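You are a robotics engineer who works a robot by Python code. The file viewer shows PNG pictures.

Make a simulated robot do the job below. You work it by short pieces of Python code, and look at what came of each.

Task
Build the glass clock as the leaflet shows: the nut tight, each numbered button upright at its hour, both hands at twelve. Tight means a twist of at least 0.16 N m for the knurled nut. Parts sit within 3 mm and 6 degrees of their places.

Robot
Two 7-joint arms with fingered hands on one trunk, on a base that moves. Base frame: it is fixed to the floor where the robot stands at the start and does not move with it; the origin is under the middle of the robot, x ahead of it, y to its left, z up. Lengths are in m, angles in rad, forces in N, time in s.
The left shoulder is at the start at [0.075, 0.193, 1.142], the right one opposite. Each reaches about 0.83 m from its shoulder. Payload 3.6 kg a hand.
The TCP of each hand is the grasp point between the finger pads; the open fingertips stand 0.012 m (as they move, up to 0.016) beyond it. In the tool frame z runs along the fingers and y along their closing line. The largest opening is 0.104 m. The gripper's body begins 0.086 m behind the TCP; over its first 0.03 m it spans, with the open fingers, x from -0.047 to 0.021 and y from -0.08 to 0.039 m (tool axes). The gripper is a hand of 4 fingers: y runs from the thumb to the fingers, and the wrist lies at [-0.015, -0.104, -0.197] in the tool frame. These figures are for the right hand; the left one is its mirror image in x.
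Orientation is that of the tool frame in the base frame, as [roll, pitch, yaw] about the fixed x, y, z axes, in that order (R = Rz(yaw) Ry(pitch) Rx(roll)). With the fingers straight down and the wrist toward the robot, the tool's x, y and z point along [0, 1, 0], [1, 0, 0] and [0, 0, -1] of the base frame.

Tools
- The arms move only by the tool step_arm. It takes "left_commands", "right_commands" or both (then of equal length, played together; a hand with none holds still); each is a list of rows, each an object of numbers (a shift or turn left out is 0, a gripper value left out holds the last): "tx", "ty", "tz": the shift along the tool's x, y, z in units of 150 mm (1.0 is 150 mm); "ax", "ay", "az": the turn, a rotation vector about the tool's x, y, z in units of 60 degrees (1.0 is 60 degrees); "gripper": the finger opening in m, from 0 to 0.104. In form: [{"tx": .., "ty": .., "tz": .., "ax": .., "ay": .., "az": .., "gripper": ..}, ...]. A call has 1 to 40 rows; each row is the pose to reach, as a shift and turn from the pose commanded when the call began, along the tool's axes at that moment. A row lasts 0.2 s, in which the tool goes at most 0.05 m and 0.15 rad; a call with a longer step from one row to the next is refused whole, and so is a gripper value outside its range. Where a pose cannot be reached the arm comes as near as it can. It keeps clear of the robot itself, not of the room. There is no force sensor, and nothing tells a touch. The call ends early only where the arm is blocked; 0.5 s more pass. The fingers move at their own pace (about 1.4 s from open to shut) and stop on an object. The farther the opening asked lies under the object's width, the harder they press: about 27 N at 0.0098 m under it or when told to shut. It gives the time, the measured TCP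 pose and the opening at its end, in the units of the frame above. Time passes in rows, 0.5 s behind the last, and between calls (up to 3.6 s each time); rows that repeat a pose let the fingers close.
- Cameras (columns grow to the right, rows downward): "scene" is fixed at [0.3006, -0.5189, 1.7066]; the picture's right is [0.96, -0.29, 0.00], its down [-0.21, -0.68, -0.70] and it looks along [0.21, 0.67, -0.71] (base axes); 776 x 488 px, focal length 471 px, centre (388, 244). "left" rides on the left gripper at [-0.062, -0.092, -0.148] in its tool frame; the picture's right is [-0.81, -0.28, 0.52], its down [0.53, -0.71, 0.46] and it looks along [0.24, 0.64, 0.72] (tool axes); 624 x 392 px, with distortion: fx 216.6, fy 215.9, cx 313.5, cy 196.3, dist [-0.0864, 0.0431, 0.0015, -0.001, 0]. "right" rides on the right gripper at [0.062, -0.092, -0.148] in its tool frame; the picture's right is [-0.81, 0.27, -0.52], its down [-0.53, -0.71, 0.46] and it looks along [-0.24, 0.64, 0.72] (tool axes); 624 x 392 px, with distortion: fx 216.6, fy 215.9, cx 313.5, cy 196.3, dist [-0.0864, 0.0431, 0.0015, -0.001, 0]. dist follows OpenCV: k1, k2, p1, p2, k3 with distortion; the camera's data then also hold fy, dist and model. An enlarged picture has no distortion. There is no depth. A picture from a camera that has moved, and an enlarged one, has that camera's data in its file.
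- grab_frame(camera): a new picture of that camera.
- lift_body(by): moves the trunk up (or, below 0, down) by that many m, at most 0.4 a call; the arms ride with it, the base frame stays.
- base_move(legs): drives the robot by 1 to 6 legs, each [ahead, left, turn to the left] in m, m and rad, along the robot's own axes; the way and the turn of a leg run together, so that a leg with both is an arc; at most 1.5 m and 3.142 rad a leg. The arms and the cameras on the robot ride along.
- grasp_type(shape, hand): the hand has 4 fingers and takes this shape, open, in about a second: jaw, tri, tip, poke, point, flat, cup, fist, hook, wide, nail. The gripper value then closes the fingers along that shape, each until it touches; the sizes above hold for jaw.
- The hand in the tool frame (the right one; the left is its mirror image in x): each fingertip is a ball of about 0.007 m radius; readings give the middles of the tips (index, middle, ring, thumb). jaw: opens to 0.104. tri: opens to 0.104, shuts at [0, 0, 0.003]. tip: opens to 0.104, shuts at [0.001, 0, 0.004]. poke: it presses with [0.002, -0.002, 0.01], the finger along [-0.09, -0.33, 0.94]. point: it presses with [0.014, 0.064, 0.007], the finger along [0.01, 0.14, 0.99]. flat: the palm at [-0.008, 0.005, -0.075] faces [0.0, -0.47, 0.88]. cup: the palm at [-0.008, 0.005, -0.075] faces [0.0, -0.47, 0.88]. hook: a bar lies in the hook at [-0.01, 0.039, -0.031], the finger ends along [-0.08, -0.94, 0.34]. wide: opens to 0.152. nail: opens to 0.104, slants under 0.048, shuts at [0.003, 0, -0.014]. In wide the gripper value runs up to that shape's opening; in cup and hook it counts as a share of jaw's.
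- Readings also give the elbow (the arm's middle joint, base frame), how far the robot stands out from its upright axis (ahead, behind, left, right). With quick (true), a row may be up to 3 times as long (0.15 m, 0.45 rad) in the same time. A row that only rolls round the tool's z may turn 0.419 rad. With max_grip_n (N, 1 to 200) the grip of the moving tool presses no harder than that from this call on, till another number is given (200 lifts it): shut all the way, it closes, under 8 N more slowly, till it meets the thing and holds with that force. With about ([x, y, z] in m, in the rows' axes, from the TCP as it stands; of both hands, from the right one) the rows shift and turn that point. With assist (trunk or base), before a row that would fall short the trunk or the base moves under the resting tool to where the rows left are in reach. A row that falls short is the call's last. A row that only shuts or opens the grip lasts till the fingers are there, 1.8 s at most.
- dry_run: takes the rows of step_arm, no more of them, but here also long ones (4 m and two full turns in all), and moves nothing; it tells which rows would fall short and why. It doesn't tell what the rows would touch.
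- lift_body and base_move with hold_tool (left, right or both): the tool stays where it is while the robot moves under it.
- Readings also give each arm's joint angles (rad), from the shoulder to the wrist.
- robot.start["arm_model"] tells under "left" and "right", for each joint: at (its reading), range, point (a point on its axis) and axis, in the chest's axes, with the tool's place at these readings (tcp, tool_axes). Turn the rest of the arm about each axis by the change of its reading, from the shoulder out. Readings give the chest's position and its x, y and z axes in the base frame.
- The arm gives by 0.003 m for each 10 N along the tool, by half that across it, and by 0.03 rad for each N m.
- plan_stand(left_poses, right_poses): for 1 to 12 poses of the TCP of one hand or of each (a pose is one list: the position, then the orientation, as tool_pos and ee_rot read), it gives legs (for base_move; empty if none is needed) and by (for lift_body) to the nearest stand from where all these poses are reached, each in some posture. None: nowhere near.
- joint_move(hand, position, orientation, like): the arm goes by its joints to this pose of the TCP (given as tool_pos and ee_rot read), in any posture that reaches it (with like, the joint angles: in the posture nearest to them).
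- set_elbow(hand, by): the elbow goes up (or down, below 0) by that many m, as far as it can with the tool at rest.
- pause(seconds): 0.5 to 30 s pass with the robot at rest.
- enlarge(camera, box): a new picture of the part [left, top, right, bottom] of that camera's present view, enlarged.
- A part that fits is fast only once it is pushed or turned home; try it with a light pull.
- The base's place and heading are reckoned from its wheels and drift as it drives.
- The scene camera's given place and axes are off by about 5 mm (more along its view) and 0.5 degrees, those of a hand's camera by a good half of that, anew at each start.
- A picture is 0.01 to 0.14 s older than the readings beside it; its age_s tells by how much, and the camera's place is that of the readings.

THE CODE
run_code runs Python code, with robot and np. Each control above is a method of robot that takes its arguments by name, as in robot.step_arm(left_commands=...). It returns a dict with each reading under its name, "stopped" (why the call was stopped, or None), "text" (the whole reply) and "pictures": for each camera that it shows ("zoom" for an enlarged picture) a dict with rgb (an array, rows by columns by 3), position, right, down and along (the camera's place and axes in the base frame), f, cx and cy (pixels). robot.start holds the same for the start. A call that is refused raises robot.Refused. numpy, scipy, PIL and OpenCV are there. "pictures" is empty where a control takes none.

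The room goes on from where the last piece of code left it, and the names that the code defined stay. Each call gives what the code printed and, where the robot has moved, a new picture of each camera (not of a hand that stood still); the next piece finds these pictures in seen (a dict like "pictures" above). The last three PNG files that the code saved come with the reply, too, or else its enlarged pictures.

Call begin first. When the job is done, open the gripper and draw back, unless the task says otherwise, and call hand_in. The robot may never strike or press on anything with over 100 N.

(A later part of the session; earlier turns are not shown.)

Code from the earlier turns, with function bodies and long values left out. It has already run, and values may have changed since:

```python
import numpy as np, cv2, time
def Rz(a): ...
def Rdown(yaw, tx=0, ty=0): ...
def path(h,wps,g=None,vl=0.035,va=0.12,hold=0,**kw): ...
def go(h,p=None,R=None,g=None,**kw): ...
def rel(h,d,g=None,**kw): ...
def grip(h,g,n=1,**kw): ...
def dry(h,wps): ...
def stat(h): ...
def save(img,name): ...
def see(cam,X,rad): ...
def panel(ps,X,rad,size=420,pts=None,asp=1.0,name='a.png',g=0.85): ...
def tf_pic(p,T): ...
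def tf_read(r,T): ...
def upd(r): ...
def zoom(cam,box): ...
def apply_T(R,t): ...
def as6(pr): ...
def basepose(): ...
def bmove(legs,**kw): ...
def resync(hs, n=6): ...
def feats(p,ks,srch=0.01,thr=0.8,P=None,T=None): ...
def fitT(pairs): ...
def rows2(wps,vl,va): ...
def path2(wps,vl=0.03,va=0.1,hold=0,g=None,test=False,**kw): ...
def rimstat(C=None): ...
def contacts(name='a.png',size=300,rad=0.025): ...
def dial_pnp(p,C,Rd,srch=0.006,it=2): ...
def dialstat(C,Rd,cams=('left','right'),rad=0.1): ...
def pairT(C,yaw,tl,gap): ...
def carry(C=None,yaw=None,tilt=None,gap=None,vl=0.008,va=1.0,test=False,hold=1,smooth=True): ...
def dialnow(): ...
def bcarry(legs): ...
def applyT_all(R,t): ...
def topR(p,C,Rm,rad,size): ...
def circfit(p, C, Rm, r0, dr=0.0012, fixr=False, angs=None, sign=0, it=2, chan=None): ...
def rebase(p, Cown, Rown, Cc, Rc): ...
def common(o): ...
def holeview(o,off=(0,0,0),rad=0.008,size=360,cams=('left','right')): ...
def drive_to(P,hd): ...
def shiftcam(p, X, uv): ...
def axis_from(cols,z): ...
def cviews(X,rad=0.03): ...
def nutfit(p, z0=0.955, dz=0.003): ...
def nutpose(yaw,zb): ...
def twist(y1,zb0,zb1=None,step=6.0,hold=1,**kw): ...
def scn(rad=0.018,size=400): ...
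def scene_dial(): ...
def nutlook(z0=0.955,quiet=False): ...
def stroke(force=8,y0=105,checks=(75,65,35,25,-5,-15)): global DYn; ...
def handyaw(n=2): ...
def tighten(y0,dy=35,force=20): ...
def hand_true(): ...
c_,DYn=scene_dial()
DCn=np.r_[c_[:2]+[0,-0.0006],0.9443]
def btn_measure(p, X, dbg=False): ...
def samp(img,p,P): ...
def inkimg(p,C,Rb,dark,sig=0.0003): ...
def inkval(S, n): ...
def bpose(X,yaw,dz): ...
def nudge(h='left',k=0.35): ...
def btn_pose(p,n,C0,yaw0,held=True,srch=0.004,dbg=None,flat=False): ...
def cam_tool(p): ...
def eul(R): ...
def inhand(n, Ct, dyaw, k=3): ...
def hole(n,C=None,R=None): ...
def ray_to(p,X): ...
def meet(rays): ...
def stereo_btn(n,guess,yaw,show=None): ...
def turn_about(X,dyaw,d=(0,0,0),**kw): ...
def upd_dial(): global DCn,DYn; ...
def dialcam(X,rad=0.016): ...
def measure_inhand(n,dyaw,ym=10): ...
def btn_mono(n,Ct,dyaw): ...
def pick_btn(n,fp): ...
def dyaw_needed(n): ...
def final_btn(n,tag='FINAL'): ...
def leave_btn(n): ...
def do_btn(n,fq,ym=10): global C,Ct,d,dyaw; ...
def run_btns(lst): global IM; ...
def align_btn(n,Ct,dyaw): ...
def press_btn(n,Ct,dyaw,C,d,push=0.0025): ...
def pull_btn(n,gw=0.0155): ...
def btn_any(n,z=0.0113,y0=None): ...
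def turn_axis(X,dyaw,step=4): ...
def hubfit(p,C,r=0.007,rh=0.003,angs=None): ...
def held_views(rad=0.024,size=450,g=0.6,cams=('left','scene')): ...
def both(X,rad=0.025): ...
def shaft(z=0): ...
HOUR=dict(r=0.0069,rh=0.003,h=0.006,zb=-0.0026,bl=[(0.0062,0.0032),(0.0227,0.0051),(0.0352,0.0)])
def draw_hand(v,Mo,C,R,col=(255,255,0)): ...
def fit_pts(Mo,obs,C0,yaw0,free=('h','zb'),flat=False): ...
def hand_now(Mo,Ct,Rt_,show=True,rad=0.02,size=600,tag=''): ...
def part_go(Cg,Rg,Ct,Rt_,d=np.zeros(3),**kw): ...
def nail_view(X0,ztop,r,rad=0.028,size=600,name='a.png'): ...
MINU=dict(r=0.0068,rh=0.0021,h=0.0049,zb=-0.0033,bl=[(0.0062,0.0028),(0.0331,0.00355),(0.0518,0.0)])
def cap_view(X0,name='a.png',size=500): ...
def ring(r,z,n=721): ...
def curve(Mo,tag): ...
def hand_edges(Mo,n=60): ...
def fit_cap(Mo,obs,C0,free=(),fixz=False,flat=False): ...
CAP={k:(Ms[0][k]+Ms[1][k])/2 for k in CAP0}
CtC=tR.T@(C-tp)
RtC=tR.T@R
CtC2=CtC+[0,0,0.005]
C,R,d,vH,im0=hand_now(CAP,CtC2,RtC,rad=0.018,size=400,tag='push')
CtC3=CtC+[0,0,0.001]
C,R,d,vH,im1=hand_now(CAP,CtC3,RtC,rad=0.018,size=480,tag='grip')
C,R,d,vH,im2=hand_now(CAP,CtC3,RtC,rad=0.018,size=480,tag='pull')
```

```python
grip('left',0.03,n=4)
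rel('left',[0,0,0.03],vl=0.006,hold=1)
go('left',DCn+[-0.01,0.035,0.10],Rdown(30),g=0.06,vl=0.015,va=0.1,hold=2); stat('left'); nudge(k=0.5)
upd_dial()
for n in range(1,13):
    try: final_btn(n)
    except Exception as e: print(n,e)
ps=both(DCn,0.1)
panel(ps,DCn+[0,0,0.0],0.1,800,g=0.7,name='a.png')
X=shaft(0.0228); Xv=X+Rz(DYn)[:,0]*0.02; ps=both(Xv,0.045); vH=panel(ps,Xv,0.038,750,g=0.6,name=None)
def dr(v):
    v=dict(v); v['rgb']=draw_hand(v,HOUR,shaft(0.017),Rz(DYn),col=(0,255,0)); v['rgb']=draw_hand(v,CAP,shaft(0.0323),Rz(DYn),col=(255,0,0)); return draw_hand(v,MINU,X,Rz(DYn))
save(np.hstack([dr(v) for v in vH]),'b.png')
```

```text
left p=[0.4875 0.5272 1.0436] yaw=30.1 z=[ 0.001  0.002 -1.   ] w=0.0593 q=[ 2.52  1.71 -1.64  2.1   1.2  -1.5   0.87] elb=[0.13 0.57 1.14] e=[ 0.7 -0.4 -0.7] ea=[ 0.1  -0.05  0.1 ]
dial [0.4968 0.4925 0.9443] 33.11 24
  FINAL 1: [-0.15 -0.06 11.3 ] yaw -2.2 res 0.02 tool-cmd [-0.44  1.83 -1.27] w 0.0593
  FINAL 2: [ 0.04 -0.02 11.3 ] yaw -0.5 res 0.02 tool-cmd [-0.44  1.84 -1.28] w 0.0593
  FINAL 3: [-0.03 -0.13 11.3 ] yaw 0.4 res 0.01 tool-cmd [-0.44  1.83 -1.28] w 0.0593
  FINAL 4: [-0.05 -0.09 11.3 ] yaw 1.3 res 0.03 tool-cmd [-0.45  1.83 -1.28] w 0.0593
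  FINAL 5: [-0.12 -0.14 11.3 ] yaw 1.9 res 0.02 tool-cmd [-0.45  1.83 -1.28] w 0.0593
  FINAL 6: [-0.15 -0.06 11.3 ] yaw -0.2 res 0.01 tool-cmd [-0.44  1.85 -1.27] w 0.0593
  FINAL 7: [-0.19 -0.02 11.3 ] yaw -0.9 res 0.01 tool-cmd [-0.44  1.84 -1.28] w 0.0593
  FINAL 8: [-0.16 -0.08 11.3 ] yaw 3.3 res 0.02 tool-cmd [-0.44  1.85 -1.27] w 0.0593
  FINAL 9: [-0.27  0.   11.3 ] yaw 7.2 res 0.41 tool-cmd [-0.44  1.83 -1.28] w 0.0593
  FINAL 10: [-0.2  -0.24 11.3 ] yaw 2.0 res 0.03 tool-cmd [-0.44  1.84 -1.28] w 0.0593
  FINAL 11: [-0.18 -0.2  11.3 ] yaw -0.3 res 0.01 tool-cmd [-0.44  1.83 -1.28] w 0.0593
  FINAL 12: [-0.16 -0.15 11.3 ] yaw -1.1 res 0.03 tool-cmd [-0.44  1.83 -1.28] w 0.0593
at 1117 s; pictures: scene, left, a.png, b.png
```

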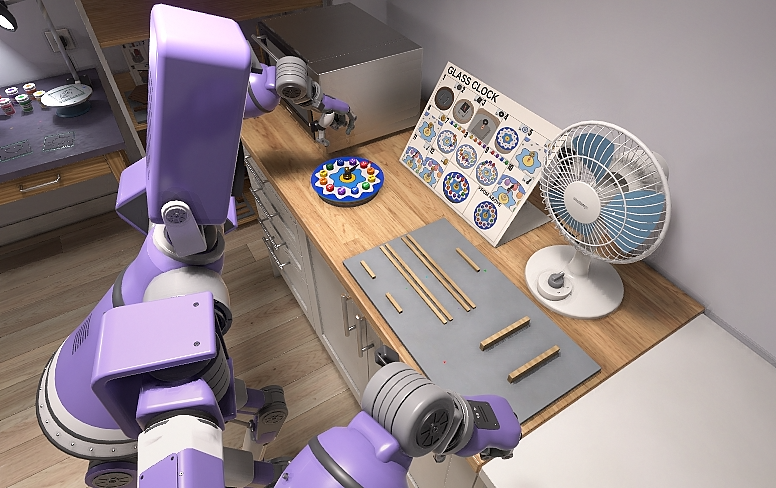

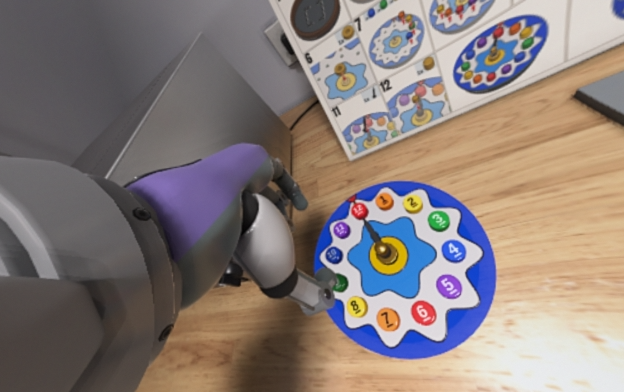

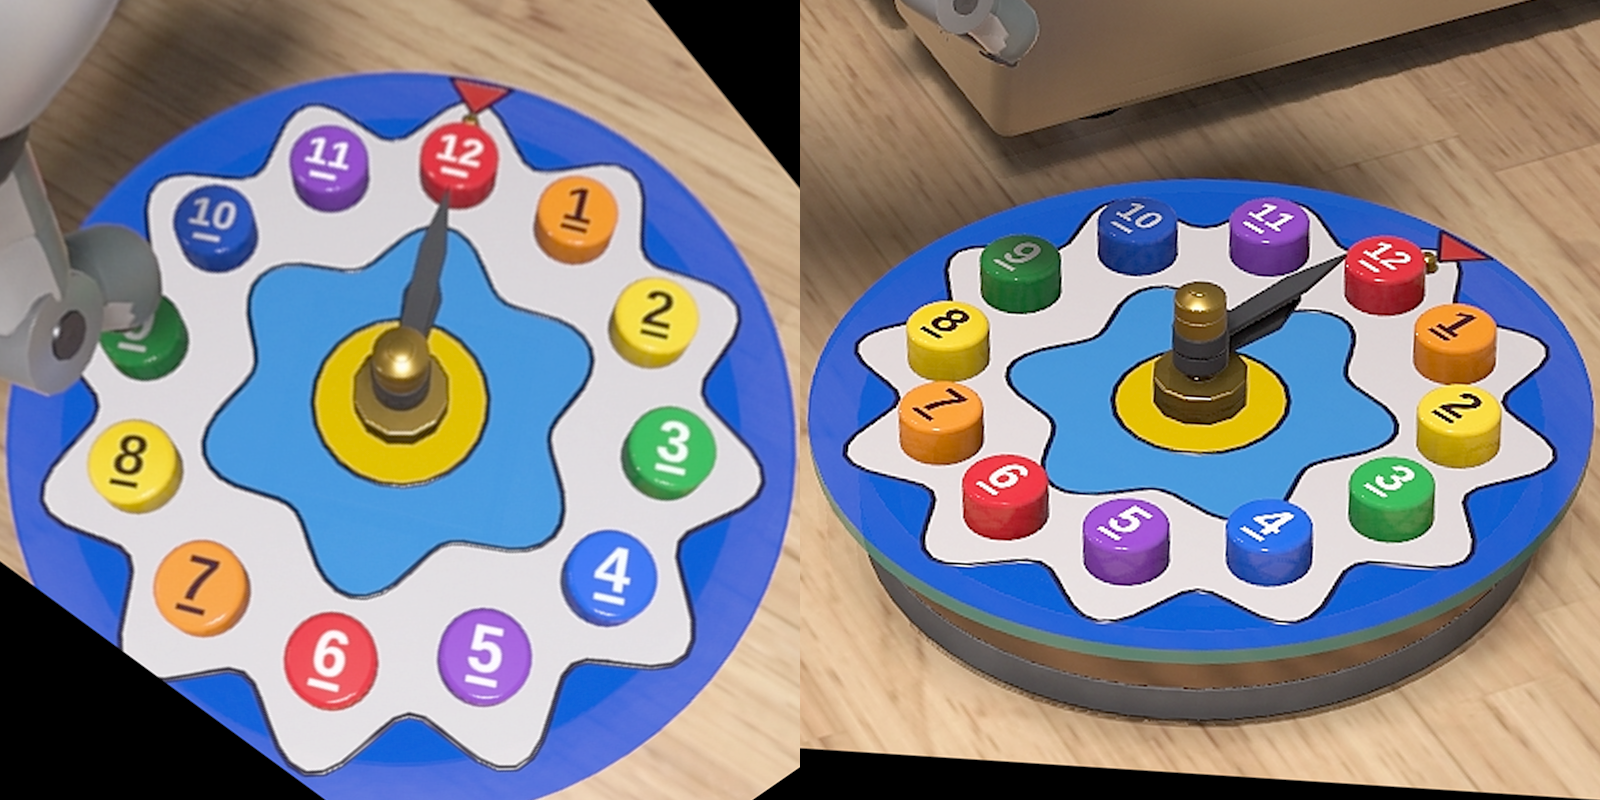

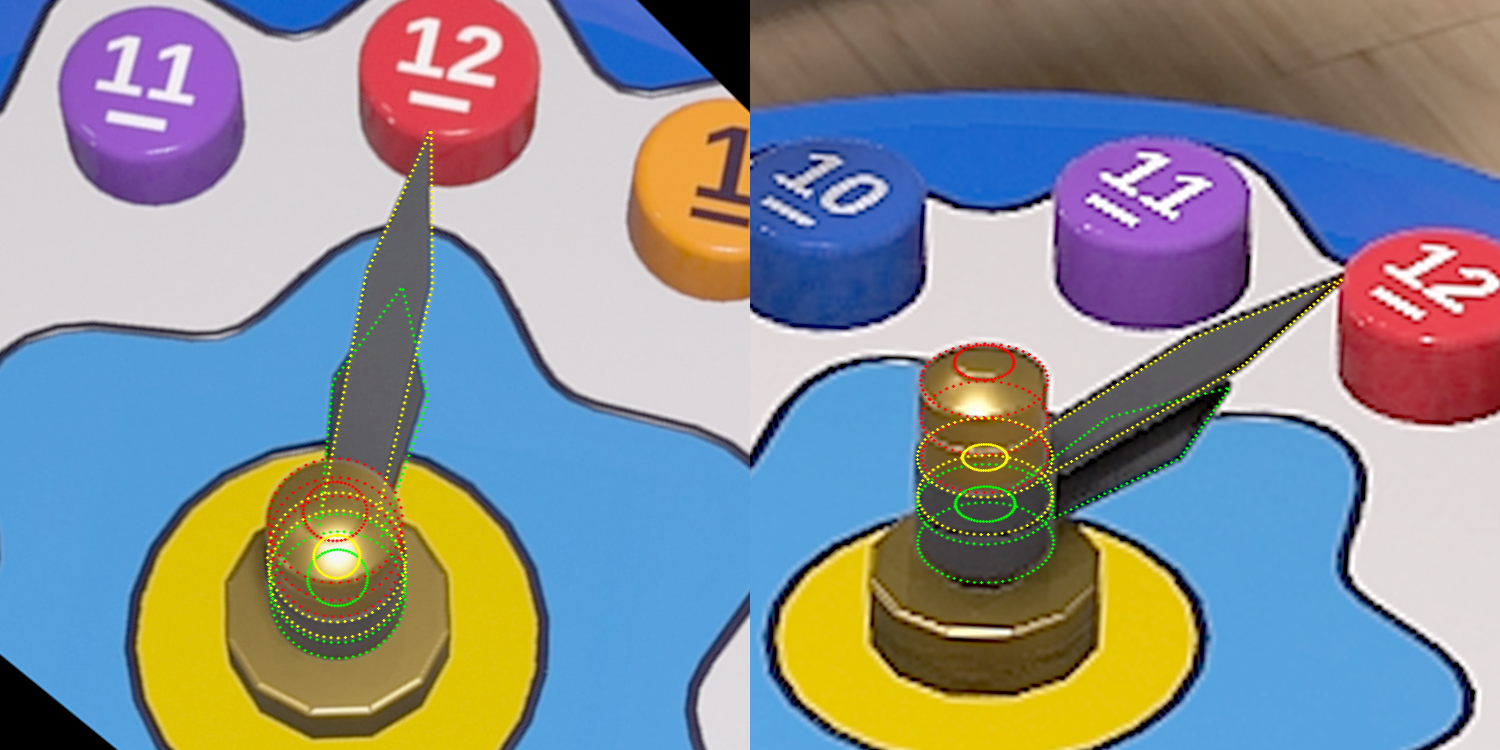

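```python
go('left',DCn+[-0.03,0.03,0.11],Rdown(15),g=0.1,vl=0.015,va=0.1,hold=4)
for n in (8,9,10): final_btn(n)
pl,k=dialcam(hole(9),0.02)
Xp=DCn+Rz(DYn)[:,0]*0.08
im=np.hstack([panel([pl],hole(9)+[0,0,0.006],0.018,400,g=0.6,name=None)[0]['rgb'],panel([see('scene',Xp,0.025)],Xp,0.018,400,g=0.7,name=None)[0]['rgb']])
save(im,'b.png')
w=[(np.array([0.45,0.45,1.10]),Rdown(10)),(np.array([0.42,0.33,1.14]),Rdown(0))]
print(dry('left',w)); path('left',w,vl=0.03,hold=2); stat('left')
grip('right',0.1,n=2); stat('right')
g=robot.grab_frame(camera='scene')['pictures']['scene']['rgb']
save(np.hstack([robot.start['pictures']['scene']['rgb'],g]),'a.png')
```

```text
FINAL 8: [-0.31  0.08 11.3 ] yaw 3.4 res 0.02 tool-cmd [-1.01  1.41 -0.7 ] w 0.0918
  FINAL 9: [-0.24  0.05 11.3 ] yaw 3.0 res 0.02 tool-cmd [-0.96  1.36 -0.71] w 0.0918
  FINAL 10: [-0.32 -0.05 11.3 ] yaw 1.9 res 0.03 tool-cmd [-0.97  1.34 -0.71] w 0.0918
every row is in reach
left fingertips at the last pose, as now bent (base frame): [[0.478, 0.332, 1.138], [0.419, 0.341, 1.188], [0.415, 0.357, 1.196], [0.363, 0.332, 1.138]]
left p=[0.419  0.3317 1.1405] yaw=0.0 z=[-0.002 -0.005 -1.   ] w=0.0918 q=[ 2.62  1.45 -1.26  2.41  1.72 -1.71  0.97] elb=[0.19 0.57 1.19] e=[-1.   1.7  0.5] ea=[-0.29  0.09  0.02]
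right p=[ 0.4869 -0.3077  1.0797] yaw=-0.4 z=[ 0.001 -0.002 -1.   ] w=0.0953 q=[ 2.02  1.65 -1.04  2.16  1.51 -1.4   0.53] elb=[ 0.15 -0.44  1.16] e=[-0.3  0.2  0.3] ea=[-0.09 -0.02  0.06]
at 1130 s; pictures: scene, right, left, b.png, a.png
```

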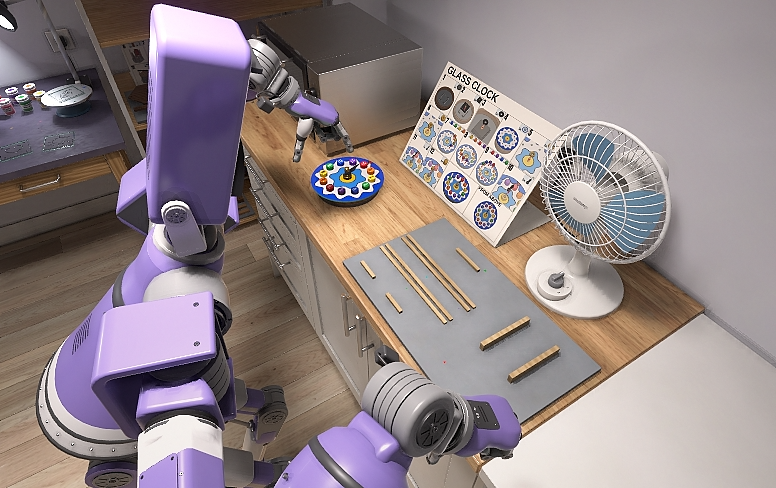

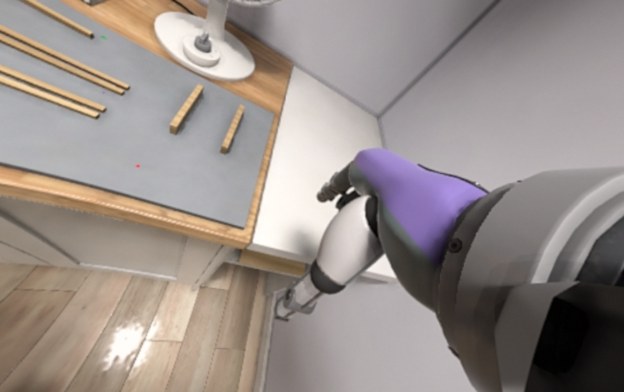

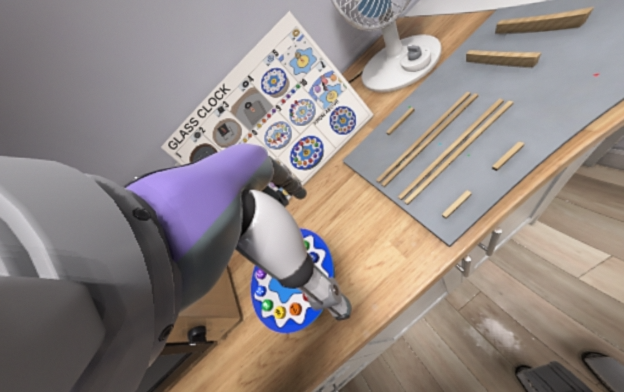

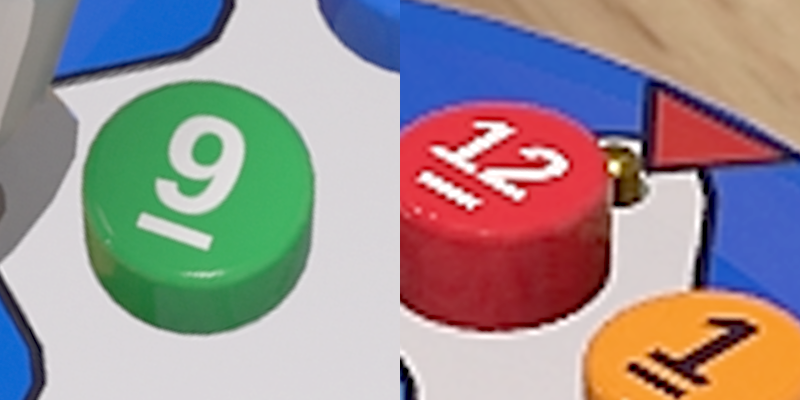

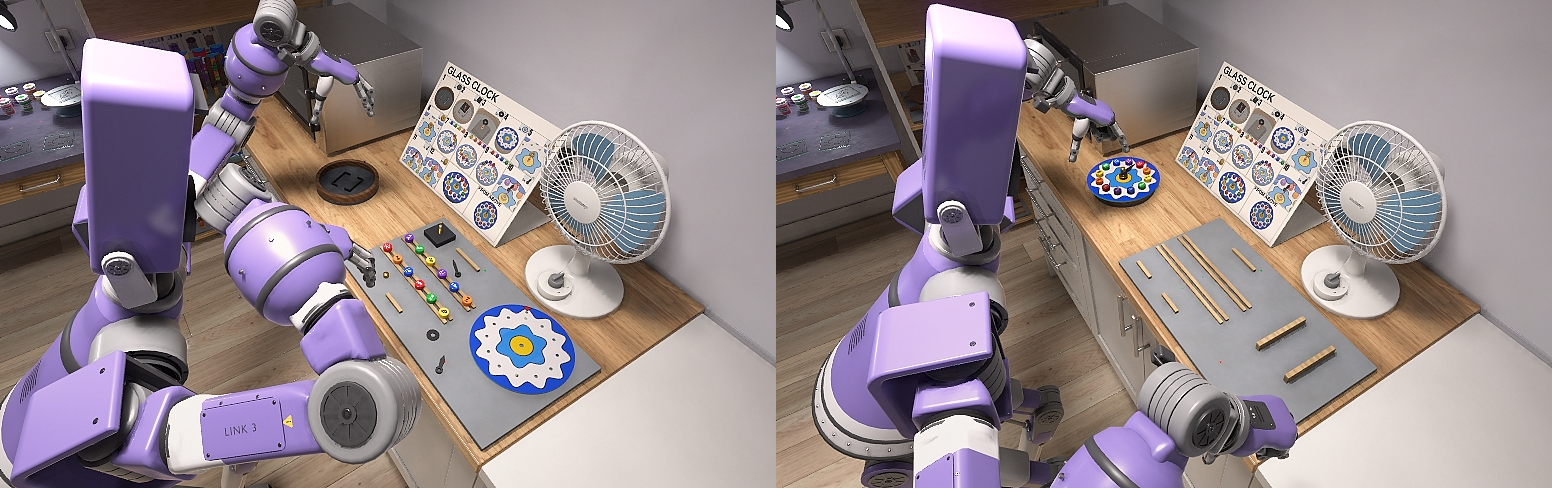

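Request:
hand_in()

```text
Handed in.
```

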